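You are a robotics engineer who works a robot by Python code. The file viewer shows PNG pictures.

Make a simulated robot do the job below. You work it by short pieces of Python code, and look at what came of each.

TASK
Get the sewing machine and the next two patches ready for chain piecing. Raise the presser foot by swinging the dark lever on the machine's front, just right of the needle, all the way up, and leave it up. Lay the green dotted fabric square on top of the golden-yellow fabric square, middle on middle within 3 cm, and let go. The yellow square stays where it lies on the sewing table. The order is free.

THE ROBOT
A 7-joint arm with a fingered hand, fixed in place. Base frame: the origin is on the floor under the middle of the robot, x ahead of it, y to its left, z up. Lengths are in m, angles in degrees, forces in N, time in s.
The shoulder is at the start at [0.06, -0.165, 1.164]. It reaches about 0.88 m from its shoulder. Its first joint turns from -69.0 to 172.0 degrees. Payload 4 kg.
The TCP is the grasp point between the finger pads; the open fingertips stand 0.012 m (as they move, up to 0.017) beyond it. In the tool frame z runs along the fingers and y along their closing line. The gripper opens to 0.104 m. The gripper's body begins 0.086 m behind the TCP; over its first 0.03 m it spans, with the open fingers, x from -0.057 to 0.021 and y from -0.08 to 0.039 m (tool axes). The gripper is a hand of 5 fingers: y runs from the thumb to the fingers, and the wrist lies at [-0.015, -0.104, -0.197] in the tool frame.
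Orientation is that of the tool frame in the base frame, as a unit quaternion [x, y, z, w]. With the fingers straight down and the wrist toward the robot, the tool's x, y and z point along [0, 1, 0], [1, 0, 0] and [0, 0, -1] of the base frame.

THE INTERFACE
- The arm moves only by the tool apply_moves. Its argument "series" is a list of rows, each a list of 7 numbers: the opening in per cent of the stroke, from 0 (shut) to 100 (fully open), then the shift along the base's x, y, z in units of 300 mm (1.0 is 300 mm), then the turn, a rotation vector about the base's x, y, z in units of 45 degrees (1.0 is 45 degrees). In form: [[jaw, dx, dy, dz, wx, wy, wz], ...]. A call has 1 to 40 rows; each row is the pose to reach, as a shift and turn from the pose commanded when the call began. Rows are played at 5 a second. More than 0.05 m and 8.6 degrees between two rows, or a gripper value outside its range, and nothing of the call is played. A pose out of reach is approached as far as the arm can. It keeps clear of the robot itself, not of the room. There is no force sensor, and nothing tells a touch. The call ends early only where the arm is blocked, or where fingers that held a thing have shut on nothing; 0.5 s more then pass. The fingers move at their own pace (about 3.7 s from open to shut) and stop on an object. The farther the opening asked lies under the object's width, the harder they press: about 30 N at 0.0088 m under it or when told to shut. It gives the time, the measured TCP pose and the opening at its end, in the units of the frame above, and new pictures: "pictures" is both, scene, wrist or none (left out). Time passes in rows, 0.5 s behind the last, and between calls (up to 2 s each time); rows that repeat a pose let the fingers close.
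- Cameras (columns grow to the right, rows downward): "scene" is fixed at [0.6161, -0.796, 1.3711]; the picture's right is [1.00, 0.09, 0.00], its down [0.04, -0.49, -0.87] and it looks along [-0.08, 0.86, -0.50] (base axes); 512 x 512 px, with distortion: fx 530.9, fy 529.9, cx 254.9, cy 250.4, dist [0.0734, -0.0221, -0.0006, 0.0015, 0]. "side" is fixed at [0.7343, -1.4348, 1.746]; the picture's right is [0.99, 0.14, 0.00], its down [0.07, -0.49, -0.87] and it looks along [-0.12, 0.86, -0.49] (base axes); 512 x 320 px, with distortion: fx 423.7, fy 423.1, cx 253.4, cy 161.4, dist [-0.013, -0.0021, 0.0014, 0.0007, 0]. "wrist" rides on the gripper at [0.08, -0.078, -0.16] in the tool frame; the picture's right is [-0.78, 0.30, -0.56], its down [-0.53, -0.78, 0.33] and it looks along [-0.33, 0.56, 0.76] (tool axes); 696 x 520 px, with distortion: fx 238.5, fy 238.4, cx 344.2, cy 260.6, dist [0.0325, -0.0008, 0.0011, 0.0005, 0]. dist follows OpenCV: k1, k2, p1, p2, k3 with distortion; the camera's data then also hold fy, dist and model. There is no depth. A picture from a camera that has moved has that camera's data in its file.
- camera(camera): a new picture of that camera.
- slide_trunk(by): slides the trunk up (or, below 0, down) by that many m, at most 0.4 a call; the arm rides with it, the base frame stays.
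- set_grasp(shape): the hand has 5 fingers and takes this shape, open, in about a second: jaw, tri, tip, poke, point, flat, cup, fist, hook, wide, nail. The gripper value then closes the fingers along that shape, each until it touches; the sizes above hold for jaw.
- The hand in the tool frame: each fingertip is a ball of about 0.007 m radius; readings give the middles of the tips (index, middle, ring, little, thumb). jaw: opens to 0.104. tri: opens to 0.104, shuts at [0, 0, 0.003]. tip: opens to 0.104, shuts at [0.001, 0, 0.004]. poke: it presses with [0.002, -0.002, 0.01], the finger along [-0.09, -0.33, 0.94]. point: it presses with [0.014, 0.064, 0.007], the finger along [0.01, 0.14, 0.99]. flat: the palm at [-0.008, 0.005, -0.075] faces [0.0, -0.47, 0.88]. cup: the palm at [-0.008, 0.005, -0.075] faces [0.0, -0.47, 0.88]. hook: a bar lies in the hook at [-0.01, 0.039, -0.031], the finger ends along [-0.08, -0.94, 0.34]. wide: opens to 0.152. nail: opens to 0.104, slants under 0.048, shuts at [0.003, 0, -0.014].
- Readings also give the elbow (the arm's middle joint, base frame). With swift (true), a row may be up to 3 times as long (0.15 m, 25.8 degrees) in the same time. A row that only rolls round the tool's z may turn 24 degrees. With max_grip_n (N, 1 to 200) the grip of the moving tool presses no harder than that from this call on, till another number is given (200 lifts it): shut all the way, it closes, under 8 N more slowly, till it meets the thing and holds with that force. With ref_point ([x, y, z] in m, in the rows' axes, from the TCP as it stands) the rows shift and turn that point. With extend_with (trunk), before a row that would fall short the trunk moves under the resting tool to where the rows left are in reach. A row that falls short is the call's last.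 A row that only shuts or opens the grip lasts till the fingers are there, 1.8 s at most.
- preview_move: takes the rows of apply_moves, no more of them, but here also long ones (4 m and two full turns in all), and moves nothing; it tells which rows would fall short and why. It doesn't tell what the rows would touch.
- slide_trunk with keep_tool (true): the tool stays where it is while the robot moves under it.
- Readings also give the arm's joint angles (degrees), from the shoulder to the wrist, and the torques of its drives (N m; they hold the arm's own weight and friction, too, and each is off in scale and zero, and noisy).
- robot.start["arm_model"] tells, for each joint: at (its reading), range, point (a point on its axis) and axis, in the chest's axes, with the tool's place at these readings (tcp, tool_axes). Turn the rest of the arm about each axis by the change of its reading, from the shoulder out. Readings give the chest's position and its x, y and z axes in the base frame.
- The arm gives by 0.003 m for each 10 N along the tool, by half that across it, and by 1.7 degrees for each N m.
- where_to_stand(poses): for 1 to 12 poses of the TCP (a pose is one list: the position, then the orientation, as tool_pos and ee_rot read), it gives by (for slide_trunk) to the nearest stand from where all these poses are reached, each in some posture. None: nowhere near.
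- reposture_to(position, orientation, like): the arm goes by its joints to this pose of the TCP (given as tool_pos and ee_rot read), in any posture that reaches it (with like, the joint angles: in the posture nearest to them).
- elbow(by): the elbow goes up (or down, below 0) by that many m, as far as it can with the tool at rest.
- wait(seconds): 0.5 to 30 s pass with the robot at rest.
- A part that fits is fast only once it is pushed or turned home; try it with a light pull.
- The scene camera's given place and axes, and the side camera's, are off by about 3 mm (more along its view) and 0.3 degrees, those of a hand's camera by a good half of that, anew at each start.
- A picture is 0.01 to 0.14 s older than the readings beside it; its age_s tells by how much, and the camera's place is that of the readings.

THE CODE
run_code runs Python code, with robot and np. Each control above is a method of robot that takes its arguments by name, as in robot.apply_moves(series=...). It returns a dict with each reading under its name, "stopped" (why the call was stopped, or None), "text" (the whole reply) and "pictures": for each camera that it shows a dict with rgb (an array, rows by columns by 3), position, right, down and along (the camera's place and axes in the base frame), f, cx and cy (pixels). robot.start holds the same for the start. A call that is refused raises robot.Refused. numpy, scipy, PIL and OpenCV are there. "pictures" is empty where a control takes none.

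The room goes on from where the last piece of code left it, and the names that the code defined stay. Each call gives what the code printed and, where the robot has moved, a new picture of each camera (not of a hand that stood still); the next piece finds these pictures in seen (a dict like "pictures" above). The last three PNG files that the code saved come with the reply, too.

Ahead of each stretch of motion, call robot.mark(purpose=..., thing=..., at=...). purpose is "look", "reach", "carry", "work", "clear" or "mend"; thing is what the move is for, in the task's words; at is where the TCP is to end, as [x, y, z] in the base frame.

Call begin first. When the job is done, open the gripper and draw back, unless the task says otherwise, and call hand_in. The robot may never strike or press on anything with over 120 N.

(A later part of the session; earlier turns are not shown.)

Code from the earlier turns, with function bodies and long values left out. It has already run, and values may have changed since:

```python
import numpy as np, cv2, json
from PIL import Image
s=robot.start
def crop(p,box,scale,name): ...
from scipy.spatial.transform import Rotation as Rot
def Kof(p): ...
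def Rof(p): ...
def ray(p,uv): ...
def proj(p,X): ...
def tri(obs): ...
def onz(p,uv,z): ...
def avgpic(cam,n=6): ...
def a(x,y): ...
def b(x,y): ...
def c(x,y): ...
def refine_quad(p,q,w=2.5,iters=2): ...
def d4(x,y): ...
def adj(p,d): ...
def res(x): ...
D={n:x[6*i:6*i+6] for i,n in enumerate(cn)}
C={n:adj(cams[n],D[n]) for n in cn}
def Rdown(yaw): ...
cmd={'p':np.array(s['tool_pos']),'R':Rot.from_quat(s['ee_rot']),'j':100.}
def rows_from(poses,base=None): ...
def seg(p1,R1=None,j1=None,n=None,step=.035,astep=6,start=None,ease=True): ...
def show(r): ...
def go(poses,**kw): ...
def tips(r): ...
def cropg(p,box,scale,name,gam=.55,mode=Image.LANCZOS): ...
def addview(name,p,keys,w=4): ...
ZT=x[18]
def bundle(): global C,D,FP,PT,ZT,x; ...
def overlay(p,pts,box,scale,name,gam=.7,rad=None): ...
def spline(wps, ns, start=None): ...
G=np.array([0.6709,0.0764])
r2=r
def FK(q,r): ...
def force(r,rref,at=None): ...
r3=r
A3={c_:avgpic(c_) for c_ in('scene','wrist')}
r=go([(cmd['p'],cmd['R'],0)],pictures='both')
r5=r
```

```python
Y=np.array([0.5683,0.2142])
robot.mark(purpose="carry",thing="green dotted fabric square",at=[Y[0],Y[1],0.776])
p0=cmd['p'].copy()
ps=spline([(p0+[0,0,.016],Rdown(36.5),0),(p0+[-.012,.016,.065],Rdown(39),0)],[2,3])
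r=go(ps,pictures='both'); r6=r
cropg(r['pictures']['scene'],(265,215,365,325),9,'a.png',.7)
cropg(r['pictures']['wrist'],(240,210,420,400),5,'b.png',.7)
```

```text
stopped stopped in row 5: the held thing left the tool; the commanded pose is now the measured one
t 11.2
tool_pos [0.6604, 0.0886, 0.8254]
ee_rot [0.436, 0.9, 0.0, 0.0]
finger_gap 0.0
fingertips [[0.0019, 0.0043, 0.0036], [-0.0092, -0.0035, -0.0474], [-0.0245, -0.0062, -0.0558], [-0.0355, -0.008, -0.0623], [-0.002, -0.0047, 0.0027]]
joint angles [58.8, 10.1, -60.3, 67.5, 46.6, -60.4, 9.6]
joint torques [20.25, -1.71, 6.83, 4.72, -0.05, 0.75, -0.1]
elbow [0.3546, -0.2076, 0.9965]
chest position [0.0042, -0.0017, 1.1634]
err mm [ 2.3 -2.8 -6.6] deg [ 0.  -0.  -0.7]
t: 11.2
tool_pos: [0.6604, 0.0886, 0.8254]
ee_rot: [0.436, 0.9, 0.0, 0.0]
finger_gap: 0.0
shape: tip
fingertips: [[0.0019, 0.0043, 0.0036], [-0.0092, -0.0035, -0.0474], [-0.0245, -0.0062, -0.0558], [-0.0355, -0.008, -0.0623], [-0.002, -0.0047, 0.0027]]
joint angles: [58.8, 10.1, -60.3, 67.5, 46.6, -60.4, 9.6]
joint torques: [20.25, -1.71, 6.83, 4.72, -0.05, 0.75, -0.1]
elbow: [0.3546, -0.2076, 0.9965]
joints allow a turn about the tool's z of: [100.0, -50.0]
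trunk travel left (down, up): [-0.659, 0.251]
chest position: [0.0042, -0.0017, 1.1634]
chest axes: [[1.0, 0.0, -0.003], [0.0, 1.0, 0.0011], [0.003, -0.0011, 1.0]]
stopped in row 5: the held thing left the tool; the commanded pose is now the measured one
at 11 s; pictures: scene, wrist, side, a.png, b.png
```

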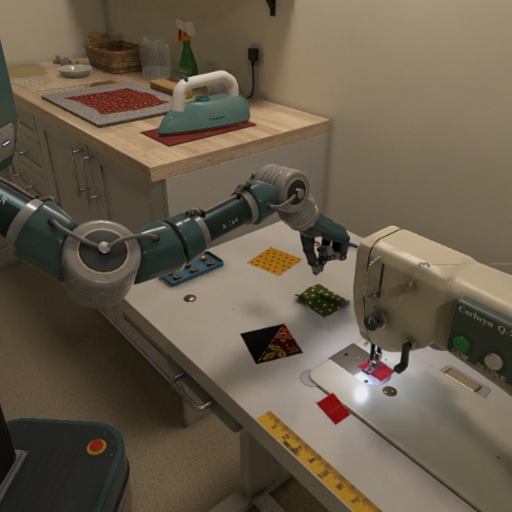

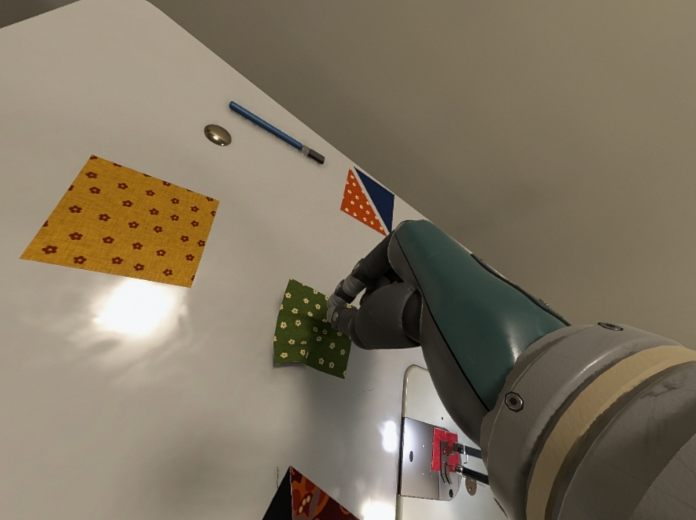

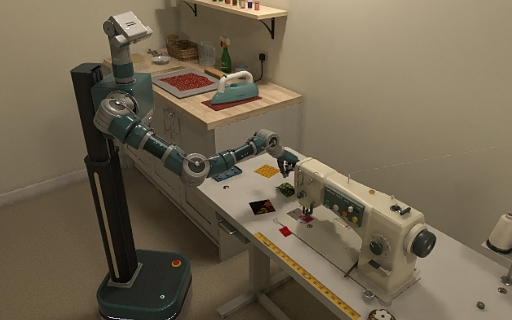

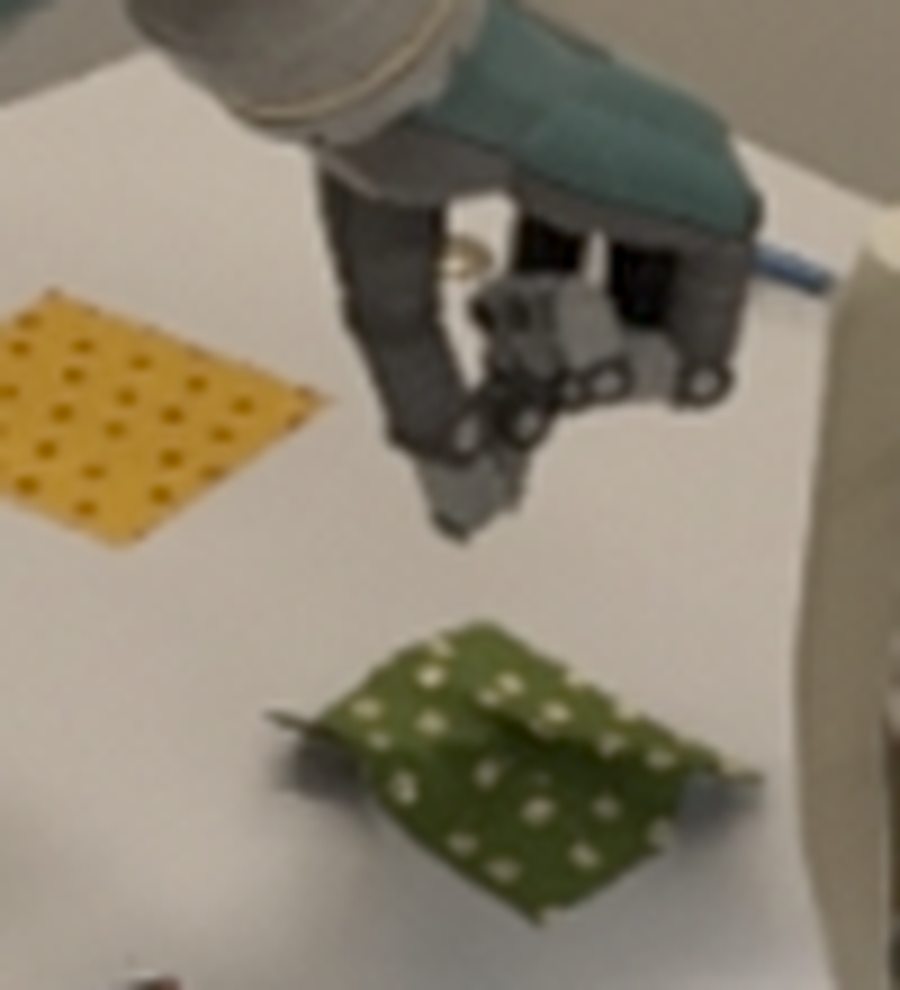

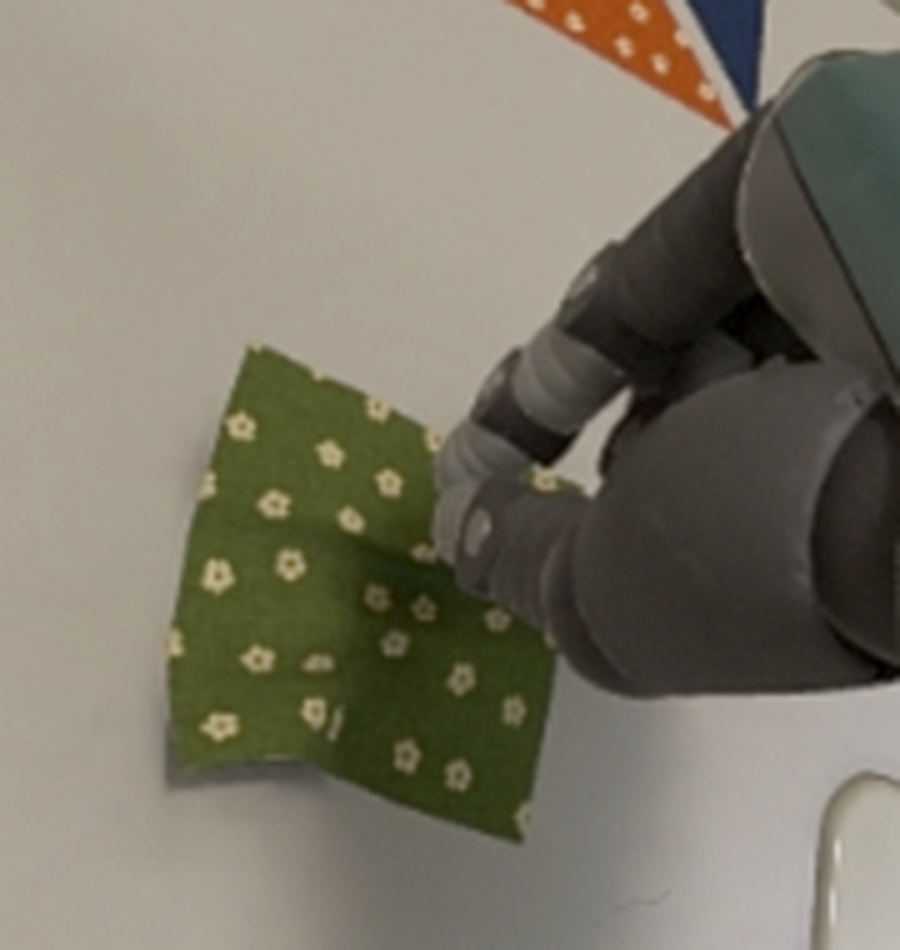

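```python
cmd['p']=np.array(r['tool_pos']); cmd['R']=Rot.from_quat(r['ee_rot'])
A6={c_:avgpic(c_) for c_ in('scene','wrist','side')}
cropg(A6['scene'],(285,265,365,325),12,'a.png',.7)
cropg(A6['wrist'],(260,260,380,390),7,'b.png',.7)
cropg(r5['pictures']['wrist'],(280,245,390,365),8,'c.png',.55)
print(r5['text'])
```

```text
t: 9.5
tool_pos: [0.6704, 0.0767, 0.7693]
ee_rot: [0.45, 0.893, -0.002, 0.0]
finger_gap: 0.0163
shape: tip
fingertips: [[0.0028, 0.0023, -0.0015], [-0.0091, -0.0033, -0.0532], [-0.0253, -0.0069, -0.061], [-0.0362, -0.008, -0.0671], [-0.0011, -0.004, -0.0009]]
joint angles: [55.9, 9.0, -61.6, 60.1, 45.6, -53.2, 7.5]
joint torques: [19.34, -1.22, 6.32, 5.22, -0.09, 0.83, -0.06]
elbow: [0.3469, -0.2022, 0.9827]
joints allow a turn about the tool's z of: [90.0, -40.0]
trunk travel left (down, up): [-0.659, 0.251]
chest position: [0.0044, -0.0018, 1.1634]
chest axes: [[1.0, 0.0001, -0.0032], [-0.0001, 1.0, 0.0012], [0.0032, -0.0012, 1.0]]
at 11 s; pictures: a.png, b.png, c.png
```

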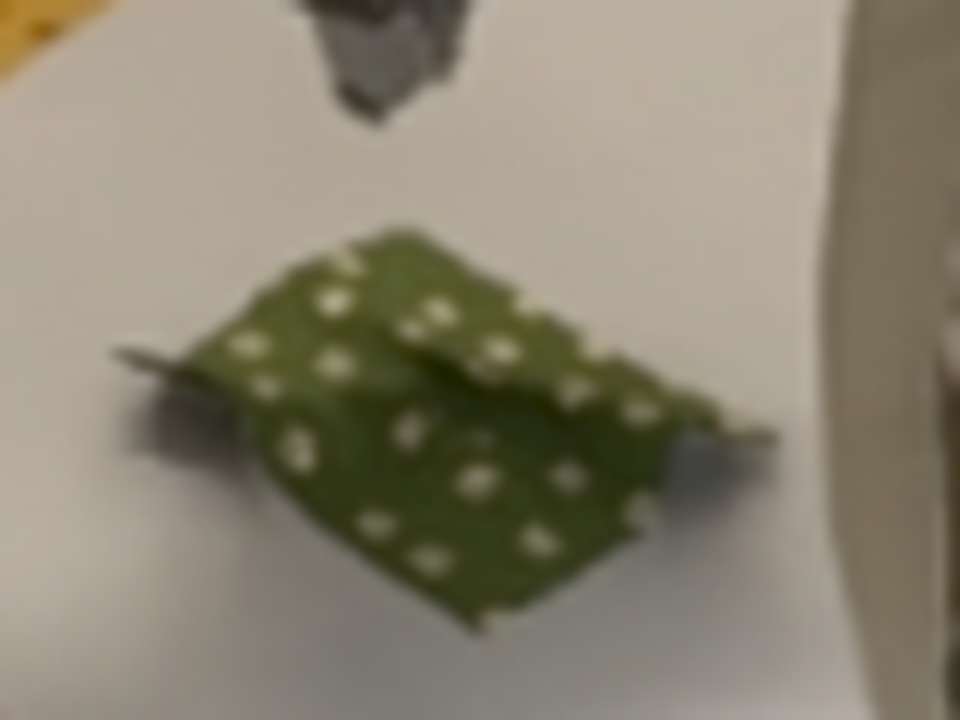

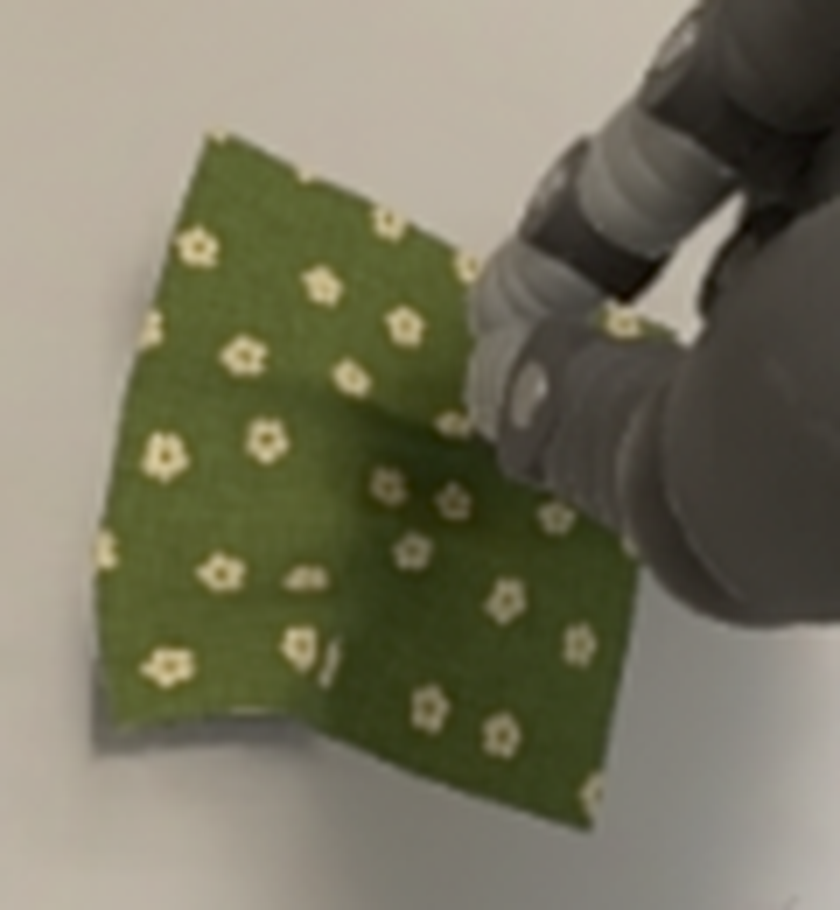

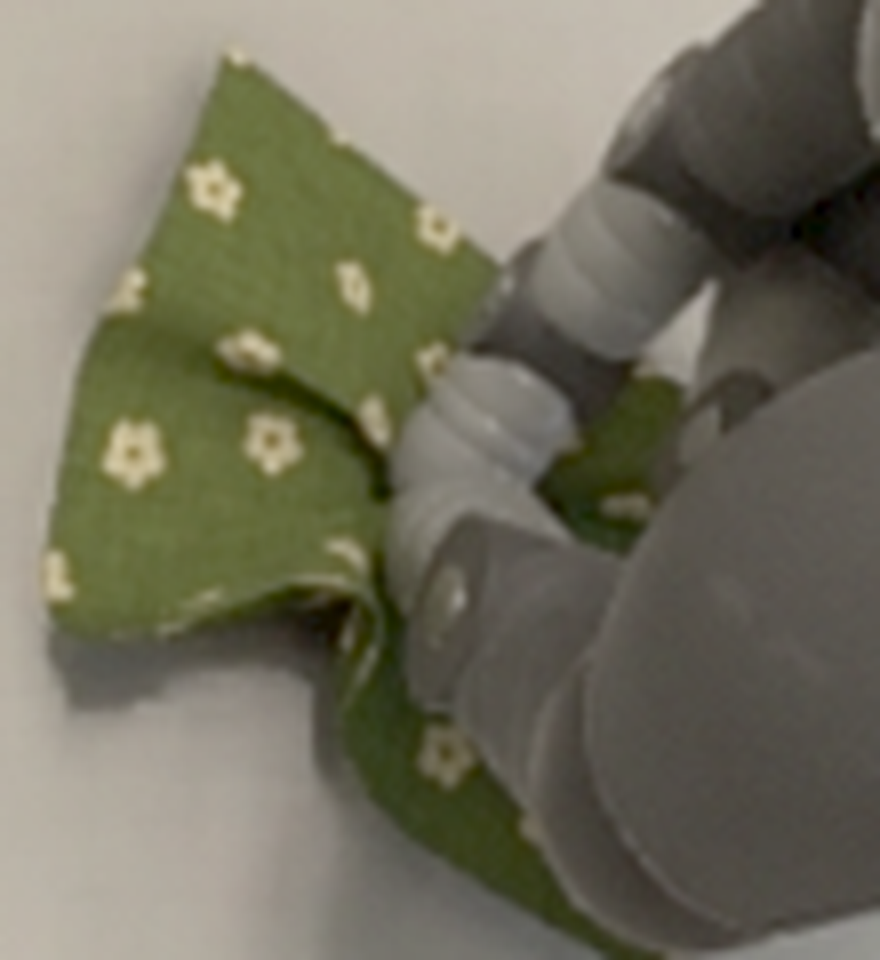

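```python
S=adj(A6['scene'],D['sc']); W=adj(A6['wrist'],D['wr'])
def cs(u): return (285+(u[0]+.5)/12-.5,265+(u[1]+.5)/12-.5)
def cw(u): return (260+(u[0]+.5)/7-.5,260+(u[1]+.5)/7-.5)
wf=[(197,247),(322,286),(405,326),(243,356),(351,377),(163,456),(265,440),(455,423),(388,487),(453,501),(412,551),(555,517),(506,600),(220,572),(306,577),(168,666),(298,646),(429,708),(501,735),(579,645),(388,220),(625,320),(330,662),(210,130),(112,730),(592,832)]
sf=[(343,262),(438,311),(500,350),(333,299),(411,327),(246,344),(335,362),(487,370),(410,430),(478,438),(478,480),(567,476),(541,541),(263,386),(297,447),(375,522),(428,558),(527,305),(733,418),(574,391),(637,408),(640,512),(592,347),(402,226),(110,350),(482,634)]
ex=Rdown(36.5).apply([1,0,0]);ey=Rdown(36.5).apply([0,1,0]);G3=np.r_[G,ZT]
for w_ in wf:
    out=[]
    for s_ in sf:
        X,e=tri([(S,cs(s_)),(W,cw(w_))])
        if np.abs(e).max()<1.5 and -.004<X[2]-ZT<.025: out.append((s_,np.round([(X-G3)@ex*1e3,(X-G3)@ey*1e3,(X[2]-ZT)*1e3]).tolist(),e[1].tolist()))
    print(w_,out)
def rect(p,cen,z,yaw,half=.06,res=8000):
    ex=Rdown(yaw).apply([1,0,0]);ey=Rdown(yaw).apply([0,1,0]); n=int(2*half*res)
    g=(np.arange(n)-n/2)/res; X=np.r_[cen[:2],z]-g[None,:,None]*ex-g[:,None,None]*ey
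    uv=proj(p,X.reshape(-1,3)).reshape(n,n,2).astype(np.float32); return cv2.remap(p['rgb'],uv[...,0],uv[...,1],cv2.INTER_CUBIC)
Image.fromarray(np.hstack([rect(C['wr1'],G,ZT,36.5,res=5000),rect(W,G,ZT+.005,36.5,res=5000)])).save('a.png')
```

```text
(197, 247) [((343, 262), [42.0, 10.0, 2.0], [-0.4, 0.3])]
(322, 286) [((438, 311), [22.0, 15.0, 2.0], [-0.3, 0.3]), ((402, 226), [27.0, 9.0, 18.0], [0.3, -0.3])]
(405, 326) [((500, 350), [8.0, 17.0, 2.0], [-0.3, 0.2])]
(243, 356) [((343, 262), [30.0, -2.0, 12.0], [1.4, -1.1]), ((333, 299), [30.0, -2.0, 6.0], [-0.4, 0.3])]
(351, 377) [((411, 327), [14.0, 3.0, 7.0], [-0.4, 0.4])]
(163, 456) [((246, 344), [32.0, -18.0, 1.0], [-0.5, 0.4])]
(265, 440) [((335, 362), [20.0, -9.0, 1.0], [-0.2, 0.2])]
(455, 423) [((438, 311), [2.0, -0.0, 19.0], [-1.2, 1.0]), ((500, 350), [-3.0, 6.0, 11.0], [1.0, -0.9]), ((487, 370), [-3.0, 5.0, 8.0], [-0.3, 0.3])]
(388, 487) [((410, 430), [-0.0, -6.0, -1.0], [-1.3, 1.2])]
(453, 501) [((411, 327), [-1.0, -10.0, 21.0], [-0.5, 0.5]), ((478, 438), [-11.0, -3.0, 2.0], [-0.1, 0.1])]
(412, 551) [((410, 430), [-6.0, -13.0, 5.0], [-0.2, 0.2])]
(555, 517) [((500, 350), [-16.0, -4.0, 23.0], [0.1, -0.1]), ((487, 370), [-17.0, -5.0, 21.0], [-1.2, 1.1]), ((567, 476), [-27.0, 3.0, 3.0], [-0.2, 0.2])]
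(506, 600) [((478, 438), [-21.0, -13.0, 11.0], [1.0, -0.9]), ((478, 480), [-23.0, -12.0, 5.0], [-0.2, 0.1])]
(220, 572) [((246, 344), [20.0, -28.0, 11.0], [0.8, -0.7]), ((263, 386), [18.0, -26.0, 3.0], [0.8, -0.7])]
(306, 577) []
(168, 666) []
(298, 646) [((246, 344), [10.0, -35.0, 20.0], [-0.2, 0.2]), ((263, 386), [7.0, -33.0, 13.0], [-0.2, 0.2]), ((297, 447), [3.0, -30.0, 2.0], [0.5, -0.4])]
(429, 708) [((375, 522), [-19.0, -30.0, 1.0], [-0.3, 0.3])]
(501, 735) [((428, 558), [-32.0, -28.0, 1.0], [-0.4, 0.3])]
(579, 645) [((478, 438), [-29.0, -17.0, 19.0], [-0.5, 0.5]), ((541, 541), [-39.0, -12.0, 2.0], [-0.1, 0.1])]
(388, 220) [((527, 305), [17.0, 30.0, 1.0], [-0.4, 0.4])]
(625, 320) [((733, 418), [-28.0, 38.0, 2.0], [-0.5, 0.5])]
(330, 662) [((246, 344), [7.0, -36.0, 23.0], [-1.1, 1.0]), ((263, 386), [4.0, -35.0, 15.0], [-1.1, 0.9]), ((297, 447), [-1.0, -31.0, 5.0], [-0.4, 0.4])]
(210, 130) [((402, 226), [48.0, 27.0, -0.0], [-0.4, 0.3])]
(112, 730) [((110, 350), [26.0, -51.0, 15.0], [0.3, -0.2])]
(592, 832) [((428, 558), [-43.0, -37.0, 12.0], [-1.1, 1.0]), ((482, 634), [-52.0, -33.0, 1.0], [-0.0, 0.0])]
at 11 s; pictures: a.png
```

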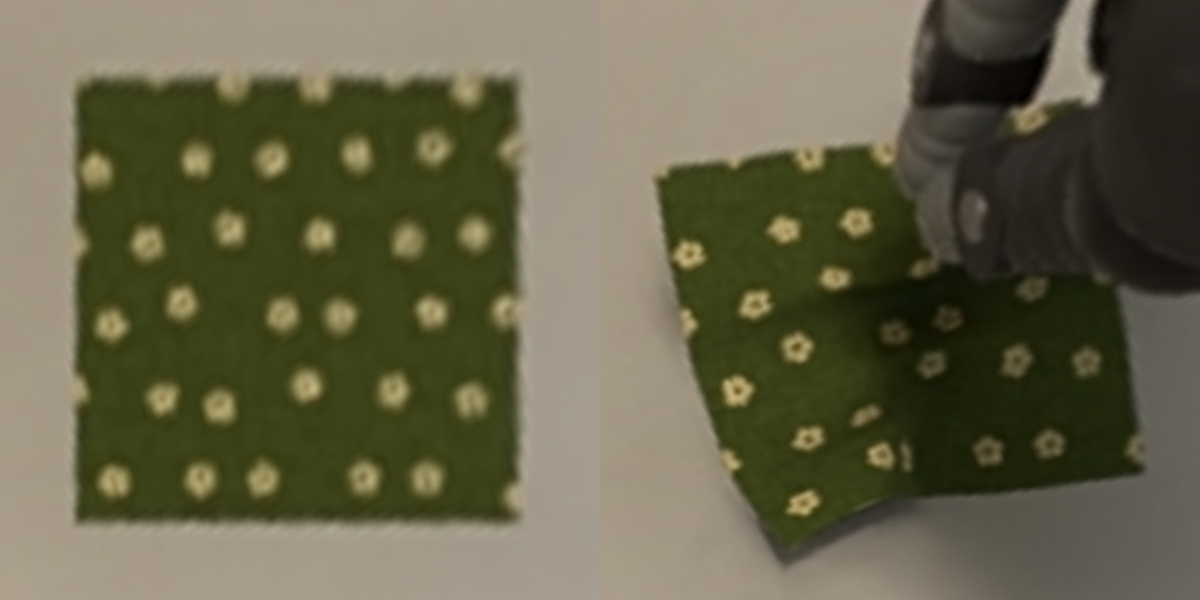

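```python
P=G3-0.009*ex+0.003*ey; print(P)
robot.mark(purpose="mend",thing="green dotted fabric square",at=[P[0],P[1],0.771])
off=np.array([0,-.001,0])
ps=spline([([P[0],P[1]-.001,.795],Rdown(44),32),([P[0],P[1]-.001,.774],Rdown(44),32),([P[0],P[1]-.001,.7685],Rdown(44),32)],[4,3,2])
r=go(ps,pictures='both',max_grip_n=3); r7=r
print(force(r,r3))
cropg(r['pictures']['wrist'],(240,210,420,400),5,'c.png',.7)
r=go(seg(cmd['p'],j1=12,n=5,ease=False),pictures='both'); r8=r
print(force(r,r3))
cropg(r['pictures']['scene'],(275,240,365,325),10,'a.png',.7)
cropg(r['pictures']['wrist'],(240,210,420,400),5,'b.png',.7)
```

```text
[0.67866498 0.07094976 0.75835055]
stopped None
t 13.5
tool_pos [0.6784, 0.071, 0.7721]
ee_rot [0.392, 0.92, 0.005, 0.0]
finger_gap 0.0355
fingertips [[0.0001, 0.0246, 0.0035], [-0.0095, -0.0039, -0.0461], [-0.0246, -0.0067, -0.0556], [-0.0355, -0.008, -0.0623], [0.0, -0.0254, 0.0019]]
joint angles [56.7, 8.3, -59.3, 55.4, 53.8, -51.9, -7.2]
joint torques [16.28, -1.01, 4.01, 3.08, -0.05, 0.08, -0.17]
elbow [0.3471, -0.1977, 0.9847]
chest position [0.0023, -0.0012, 1.1652]
err mm [-0.3  1.1  3.6] deg [ 0.53 -0.22 -0.16]
(array([ 0.6, -0.2,  6.1]), array([-2.68,  0.29, -2.25, -2.39,  0.08, -0.71, -0.16]))
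stopped None
t 15.2
tool_pos [0.6785, 0.0707, 0.7708]
ee_rot [0.393, 0.92, 0.0, -0.001]
finger_gap 0.0237
fingertips [[0.0011, 0.0149, 0.0029], [-0.0084, -0.0041, -0.0532], [-0.0257, -0.0061, -0.0594], [-0.0375, -0.0074, -0.0662], [-0.0002, -0.0158, 0.0021]]
joint angles [56.9, 8.1, -59.3, 54.9, 53.9, -52.3, -7.4]
joint torques [16.63, -1.46, 4.41, 3.66, -0.09, 0.46, -0.15]
elbow [0.3497, -0.1964, 0.9886]
chest position [0.0023, -0.0013, 1.1651]
err mm [-0.2  0.8  2.3] deg [ 0.04  0.11 -0.26]
(array([-0.8, -1.2,  5.8]), array([-2.33, -0.16, -1.85, -1.81,  0.04, -0.33, -0.14]))
at 15 s; pictures: scene, wrist, side, c.png, a.png, b.png
```

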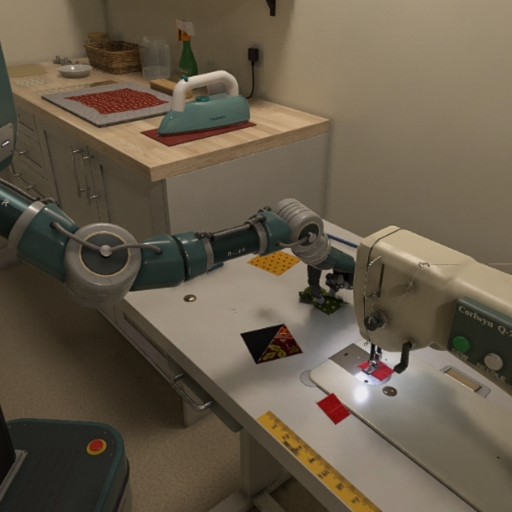

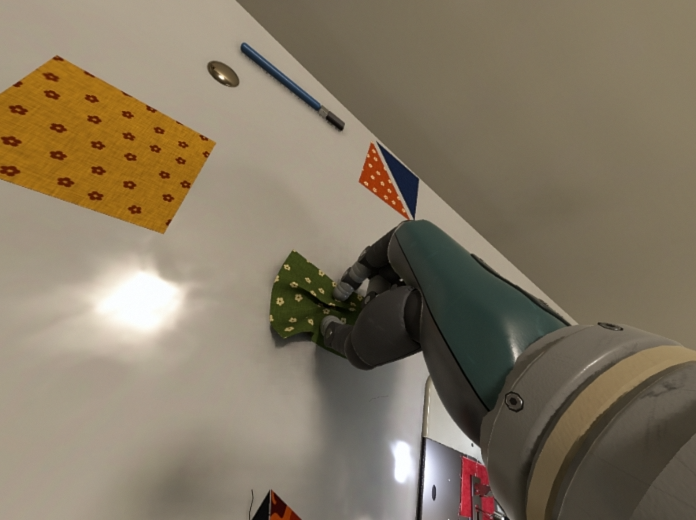

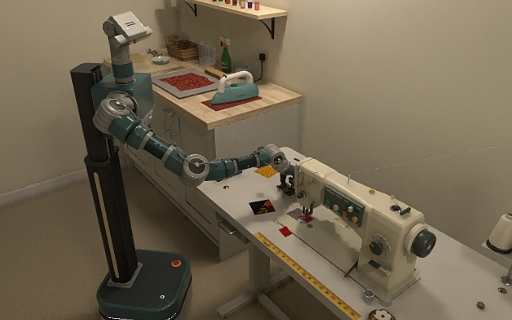

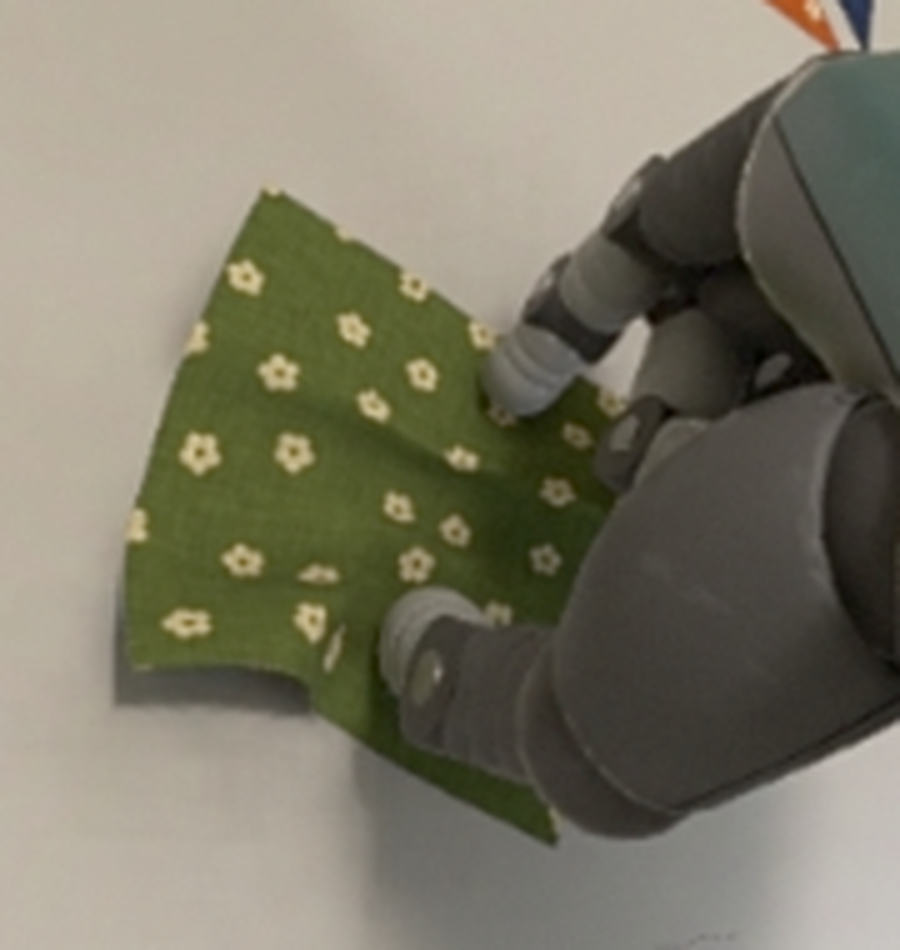

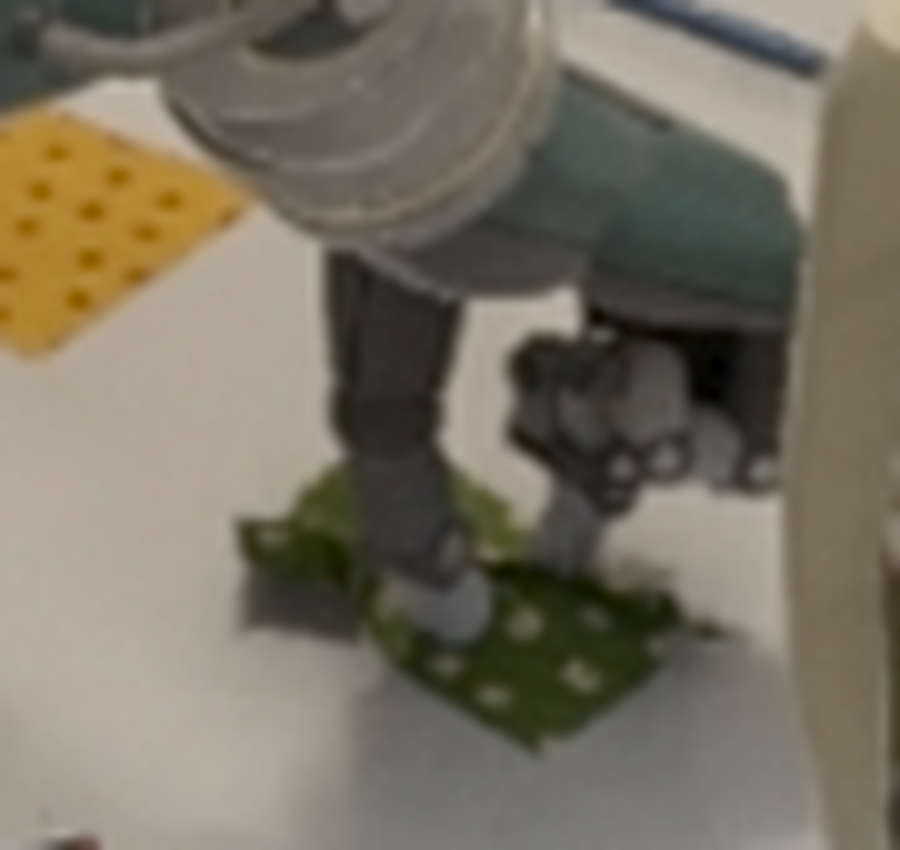

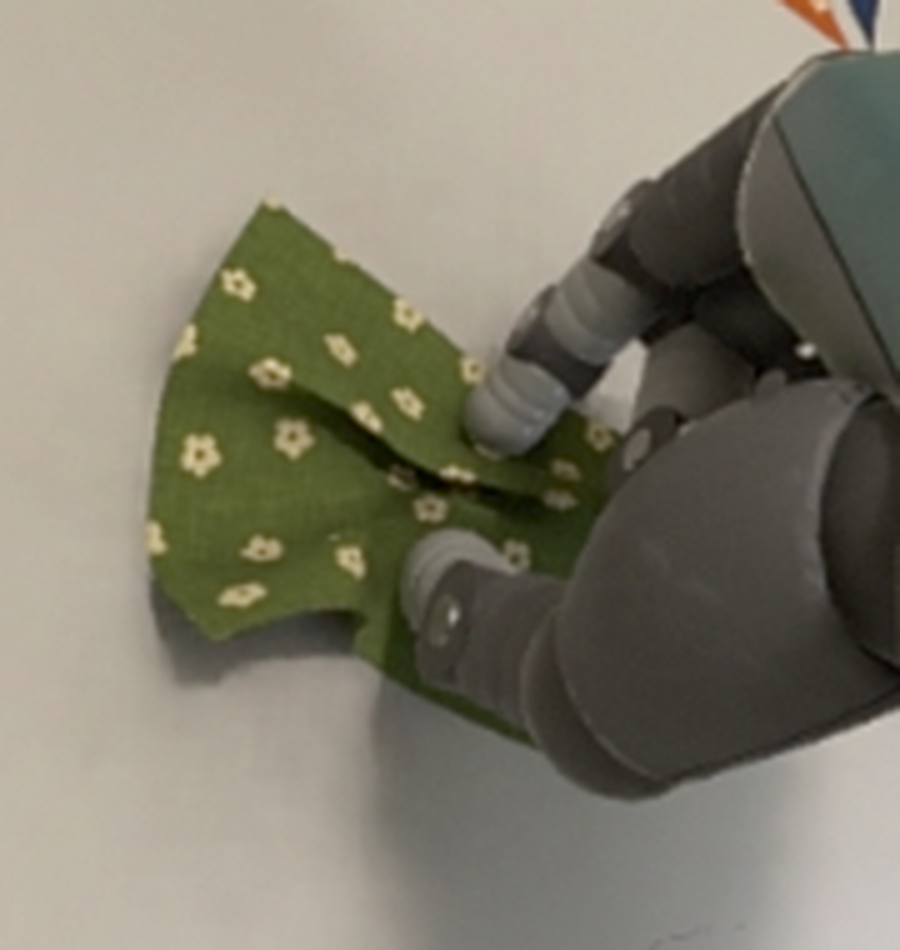

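```python
A8={c_:avgpic(c_,10) for c_ in('scene','wrist','side')}
cropg(A8['scene'],(295,275,355,320),16,'a.png',.55)
cropg(A8['wrist'],(265,245,375,355),9,'b.png',.6)
```

```text
at 15 s; pictures: a.png, b.png
```

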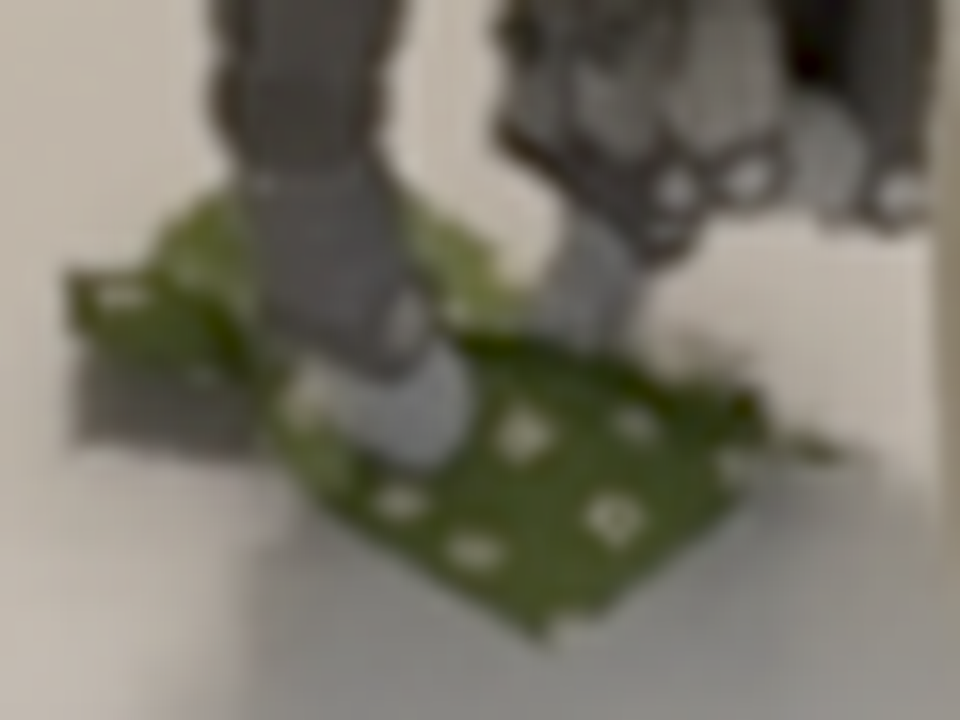

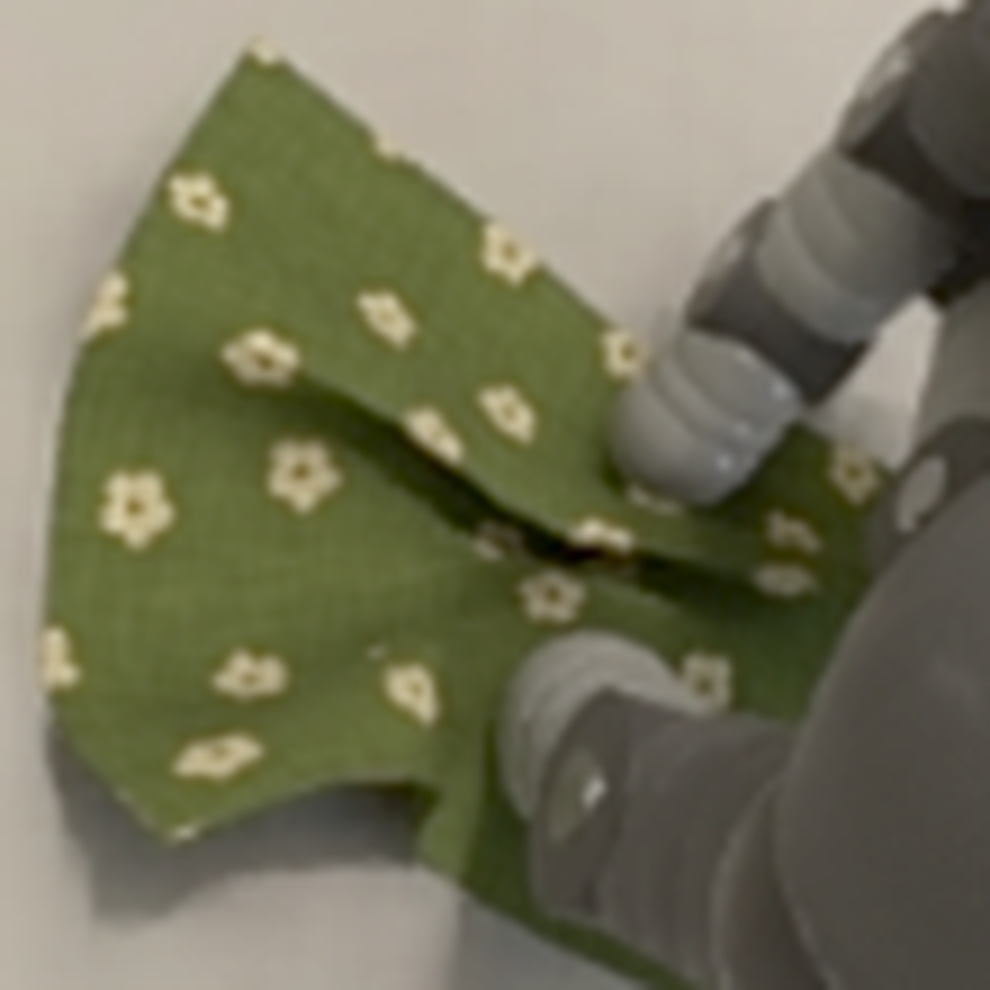

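```python
S=adj(A8['scene'],D['sc']); W=adj(A8['wrist'],D['wr'])
def cc(x0,y0,k): return lambda u:(x0+(u[0]+.5)/k-.5,y0+(u[1]+.5)/k-.5)
cs=cc(295,275,16); cw=cc(265,245,9)
ex=Rdown(44).apply([1,0,0]);ey=Rdown(44).apply([0,1,0]); O=np.r_[r8['tool_pos'][:2],ZT]
def loc(X): return np.round([(X-O)@ex*1e3,(X-O)@ey*1e3,(X[2]-ZT)*1e3],1)
for w_ in [(603,540),(700,565),(785,580),(552,595),(705,682),(410,690),(218,757),(170,843),(420,785),(55,660)]:
    print(w_,[(h,((proj(S,onz(W,cw(w_),ZT+h/1e3))[0]-[295,275]+.5)*16).round().tolist(),loc(onz(W,cw(w_),ZT+h/1e3))[:2].tolist()) for h in (0,5,10,15)])
print([loc(t) for t in tips(r8)])
```

```text
(603, 540) [(0, [511.0, 404.0], [1.4, 2.7]), (5, [486.0, 369.0], [3.7, 0.3]), (10, [462.0, 334.0], [6.0, -2.0]), (15, [438.0, 299.0], [8.3, -4.3])]
(700, 565) [(0, [590.0, 435.0], [-9.3, 5.6]), (5, [564.0, 399.0], [-6.7, 3.2]), (10, [537.0, 363.0], [-4.1, 0.8]), (15, [511.0, 327.0], [-1.5, -1.6])]
(785, 580) [(0, [667.0, 461.0], [-18.8, 9.0]), (5, [638.0, 424.0], [-16.0, 6.5]), (10, [609.0, 387.0], [-13.1, 4.0]), (15, [580.0, 350.0], [-10.2, 1.5])]
(552, 595) [(0, [451.0, 415.0], [4.3, -4.7]), (5, [429.0, 380.0], [6.5, -6.8]), (10, [406.0, 345.0], [8.8, -8.9]), (15, [383.0, 309.0], [11.0, -11.0])]
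(705, 682) [(0, [559.0, 482.0], [-13.8, -4.5]), (5, [533.0, 445.0], [-11.0, -6.6]), (10, [507.0, 407.0], [-8.3, -8.8]), (15, [481.0, 370.0], [-5.6, -10.9])]
(410, 690) [(0, [314.0, 422.0], [13.8, -18.8]), (5, [295.0, 386.0], [15.7, -20.5]), (10, [276.0, 351.0], [17.7, -22.2]), (15, [257.0, 315.0], [19.6, -23.9])]
(218, 757) [(0, [166.0, 409.0], [27.2, -31.2]), (5, [151.0, 374.0], [28.7, -32.6]), (10, [136.0, 339.0], [30.3, -33.9]), (15, [121.0, 304.0], [31.8, -35.3])]
(170, 843) [(0, [117.0, 429.0], [27.9, -38.8]), (5, [103.0, 393.0], [29.4, -39.9]), (10, [90.0, 358.0], [30.9, -41.1]), (15, [76.0, 322.0], [32.5, -42.2])]
(420, 785) [(0, [298.0, 457.0], [9.6, -25.6]), (5, [280.0, 421.0], [11.7, -27.1]), (10, [261.0, 384.0], [13.8, -28.7]), (15, [242.0, 347.0], [15.8, -30.2])]
(55, 660) [(0, [84.0, 349.0], [42.8, -30.3]), (5, [72.0, 316.0], [43.9, -31.7]), (10, [59.0, 283.0], [45.0, -33.0]), (15, [46.0, 250.0], [46.1, -34.4])]
[array([ 1. , 14.9,  9.5]), array([-8.5, -4.1, 65.6]), array([-25.8,  -6.2,  71.8]), array([-37.6,  -7.5,  78.6]), array([ -0.1, -15.8,  10.4])]
at 15 s; pictures: none, as the robot has not moved
```

```python
p1=cmd['p']+[0,0,.0012]
r=go([(p1,cmd['R'],6),(p1,cmd['R'],0)],pictures='both',max_grip_n=5); r9=r
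print(force(r,r3))
cropg(r['pictures']['scene'],(295,275,355,320),16,'a.png',.55)
cropg(r['pictures']['wrist'],(265,245,375,355),9,'b.png',.6)
```

```text
stopped None
t 16.2
tool_pos [0.6787, 0.0709, 0.7704]
ee_rot [0.393, 0.92, 0.0, -0.001]
finger_gap 0.0164
fingertips [[0.0013, 0.01, 0.002], [-0.0082, -0.0034, -0.0575], [-0.0248, -0.0054, -0.0639], [-0.0356, -0.0059, -0.0688], [0.0001, -0.0091, 0.0006]]
joint angles [56.8, 8.2, -59.3, 55.0, 53.9, -52.2, -7.3]
joint torques [18.09, -0.92, 4.7, 4.35, -0.04, 0.42, -0.04]
elbow [0.3494, -0.1945, 0.9881]
chest position [0.0026, -0.0012, 1.1651]
err mm [0.  1.  0.7] deg [ 0.04  0.11 -0.26]
(array([ 0.6, -0.1,  2.9]), array([-0.87,  0.38, -1.56, -1.12,  0.09, -0.37, -0.03]))
at 16 s; pictures: scene, wrist, side, a.png, b.png
```

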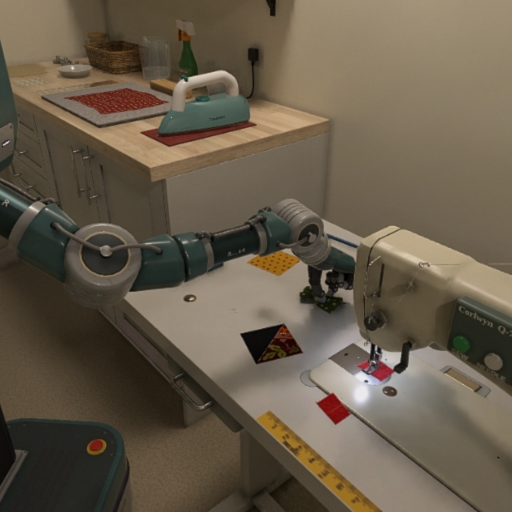

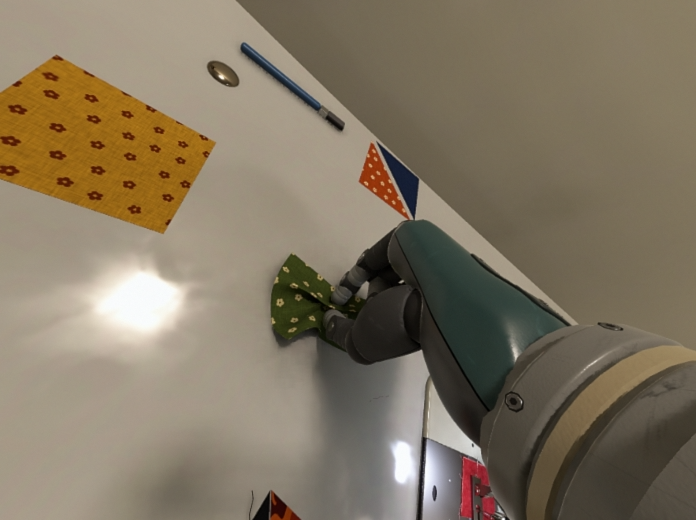

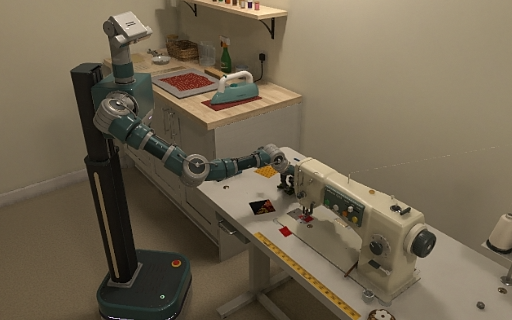

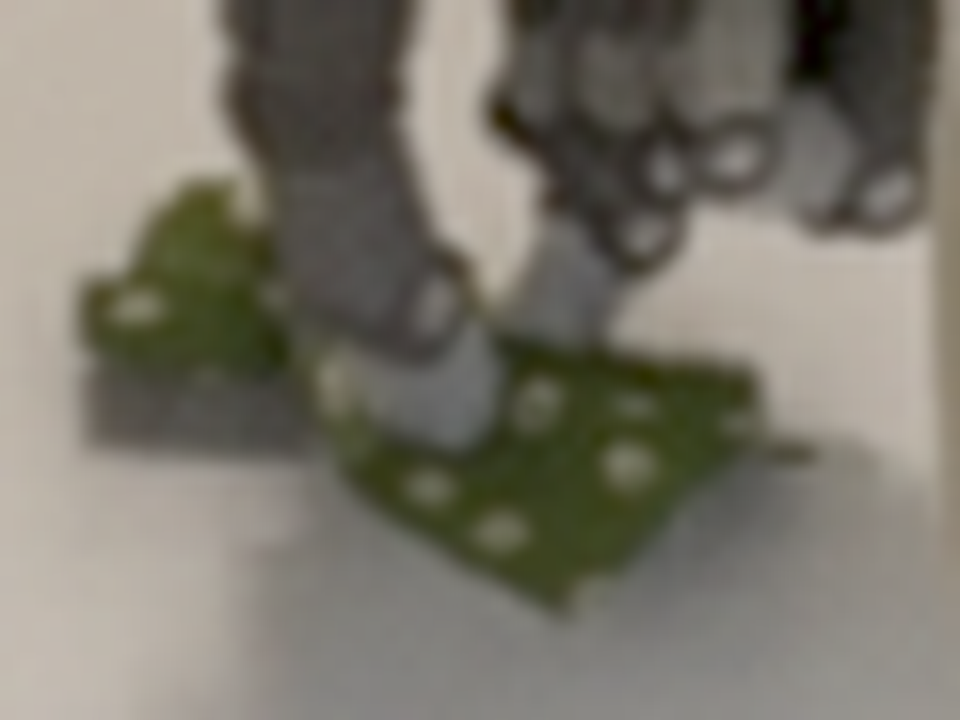

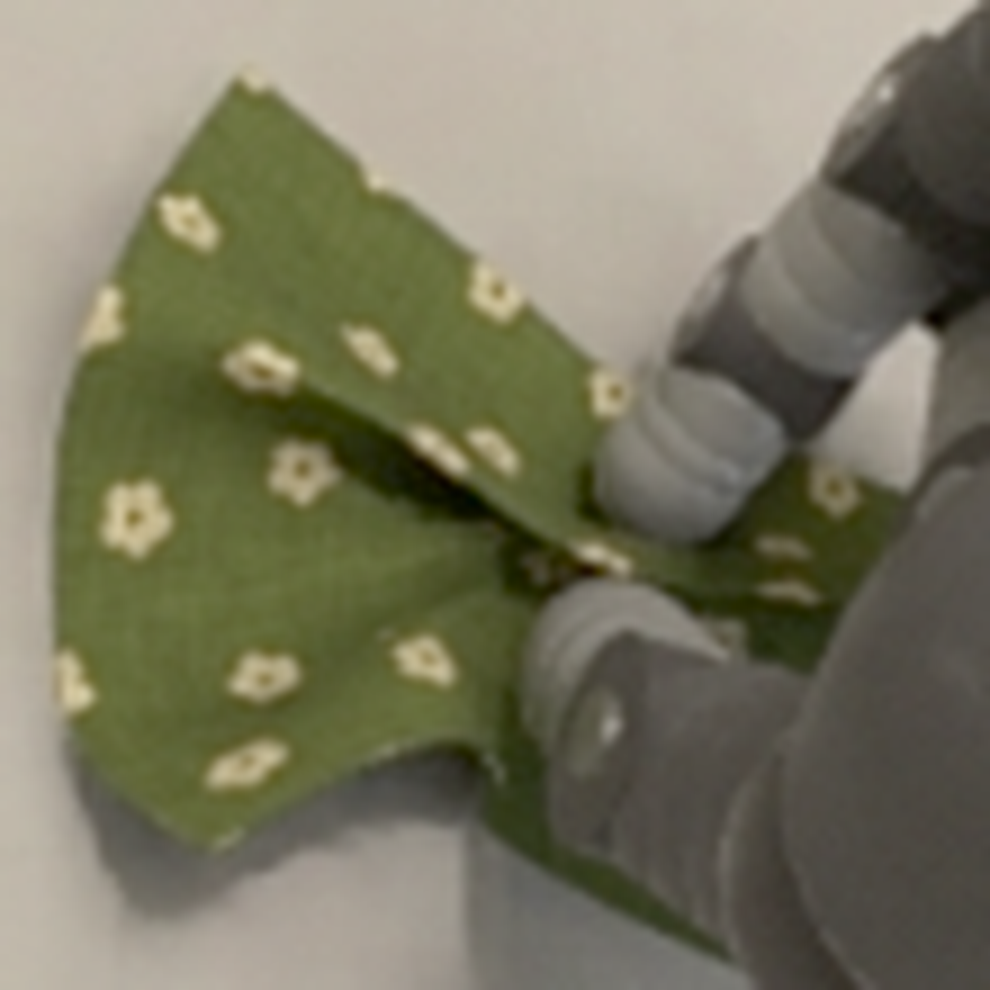

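```python
robot.mark(purpose="carry",thing="green dotted fabric square",at=[Y[0],Y[1],0.774])
p0=cmd['p'].copy()
r=go([(p0+[0,0,h],cmd['R'],0) for h in (.002,.006,.012,.020,.028,.036)],pictures='both'); r10=r
cropg(r['pictures']['scene'],(285,245,365,320),12,'a.png',.55)
cropg(r['pictures']['wrist'],(255,235,385,375),7,'b.png',.6)
```

```text
stopped None
t 17.9
tool_pos [0.6773, 0.0695, 0.8059]
ee_rot [0.394, 0.919, 0.0, -0.001]
finger_gap 0.0041
fingertips [[0.0025, 0.007, 0.0033], [-0.0082, -0.0034, -0.0575], [-0.0248, -0.0054, -0.0639], [-0.0356, -0.0059, -0.0688], [0.0014, -0.0084, 0.0017]]
joint angles [58.7, 9.7, -58.5, 59.6, 53.6, -56.6, -4.6]
joint torques [20.65, -1.27, 6.34, 4.9, 0.09, 0.8, -0.07]
elbow [0.3552, -0.2053, 0.9954]
chest position [0.0037, -0.0006, 1.1628]
err mm [-1.4 -0.4  0.2] deg [ 0.04  0.11 -0.41]
at 18 s; pictures: scene, wrist, side, a.png, b.png
```

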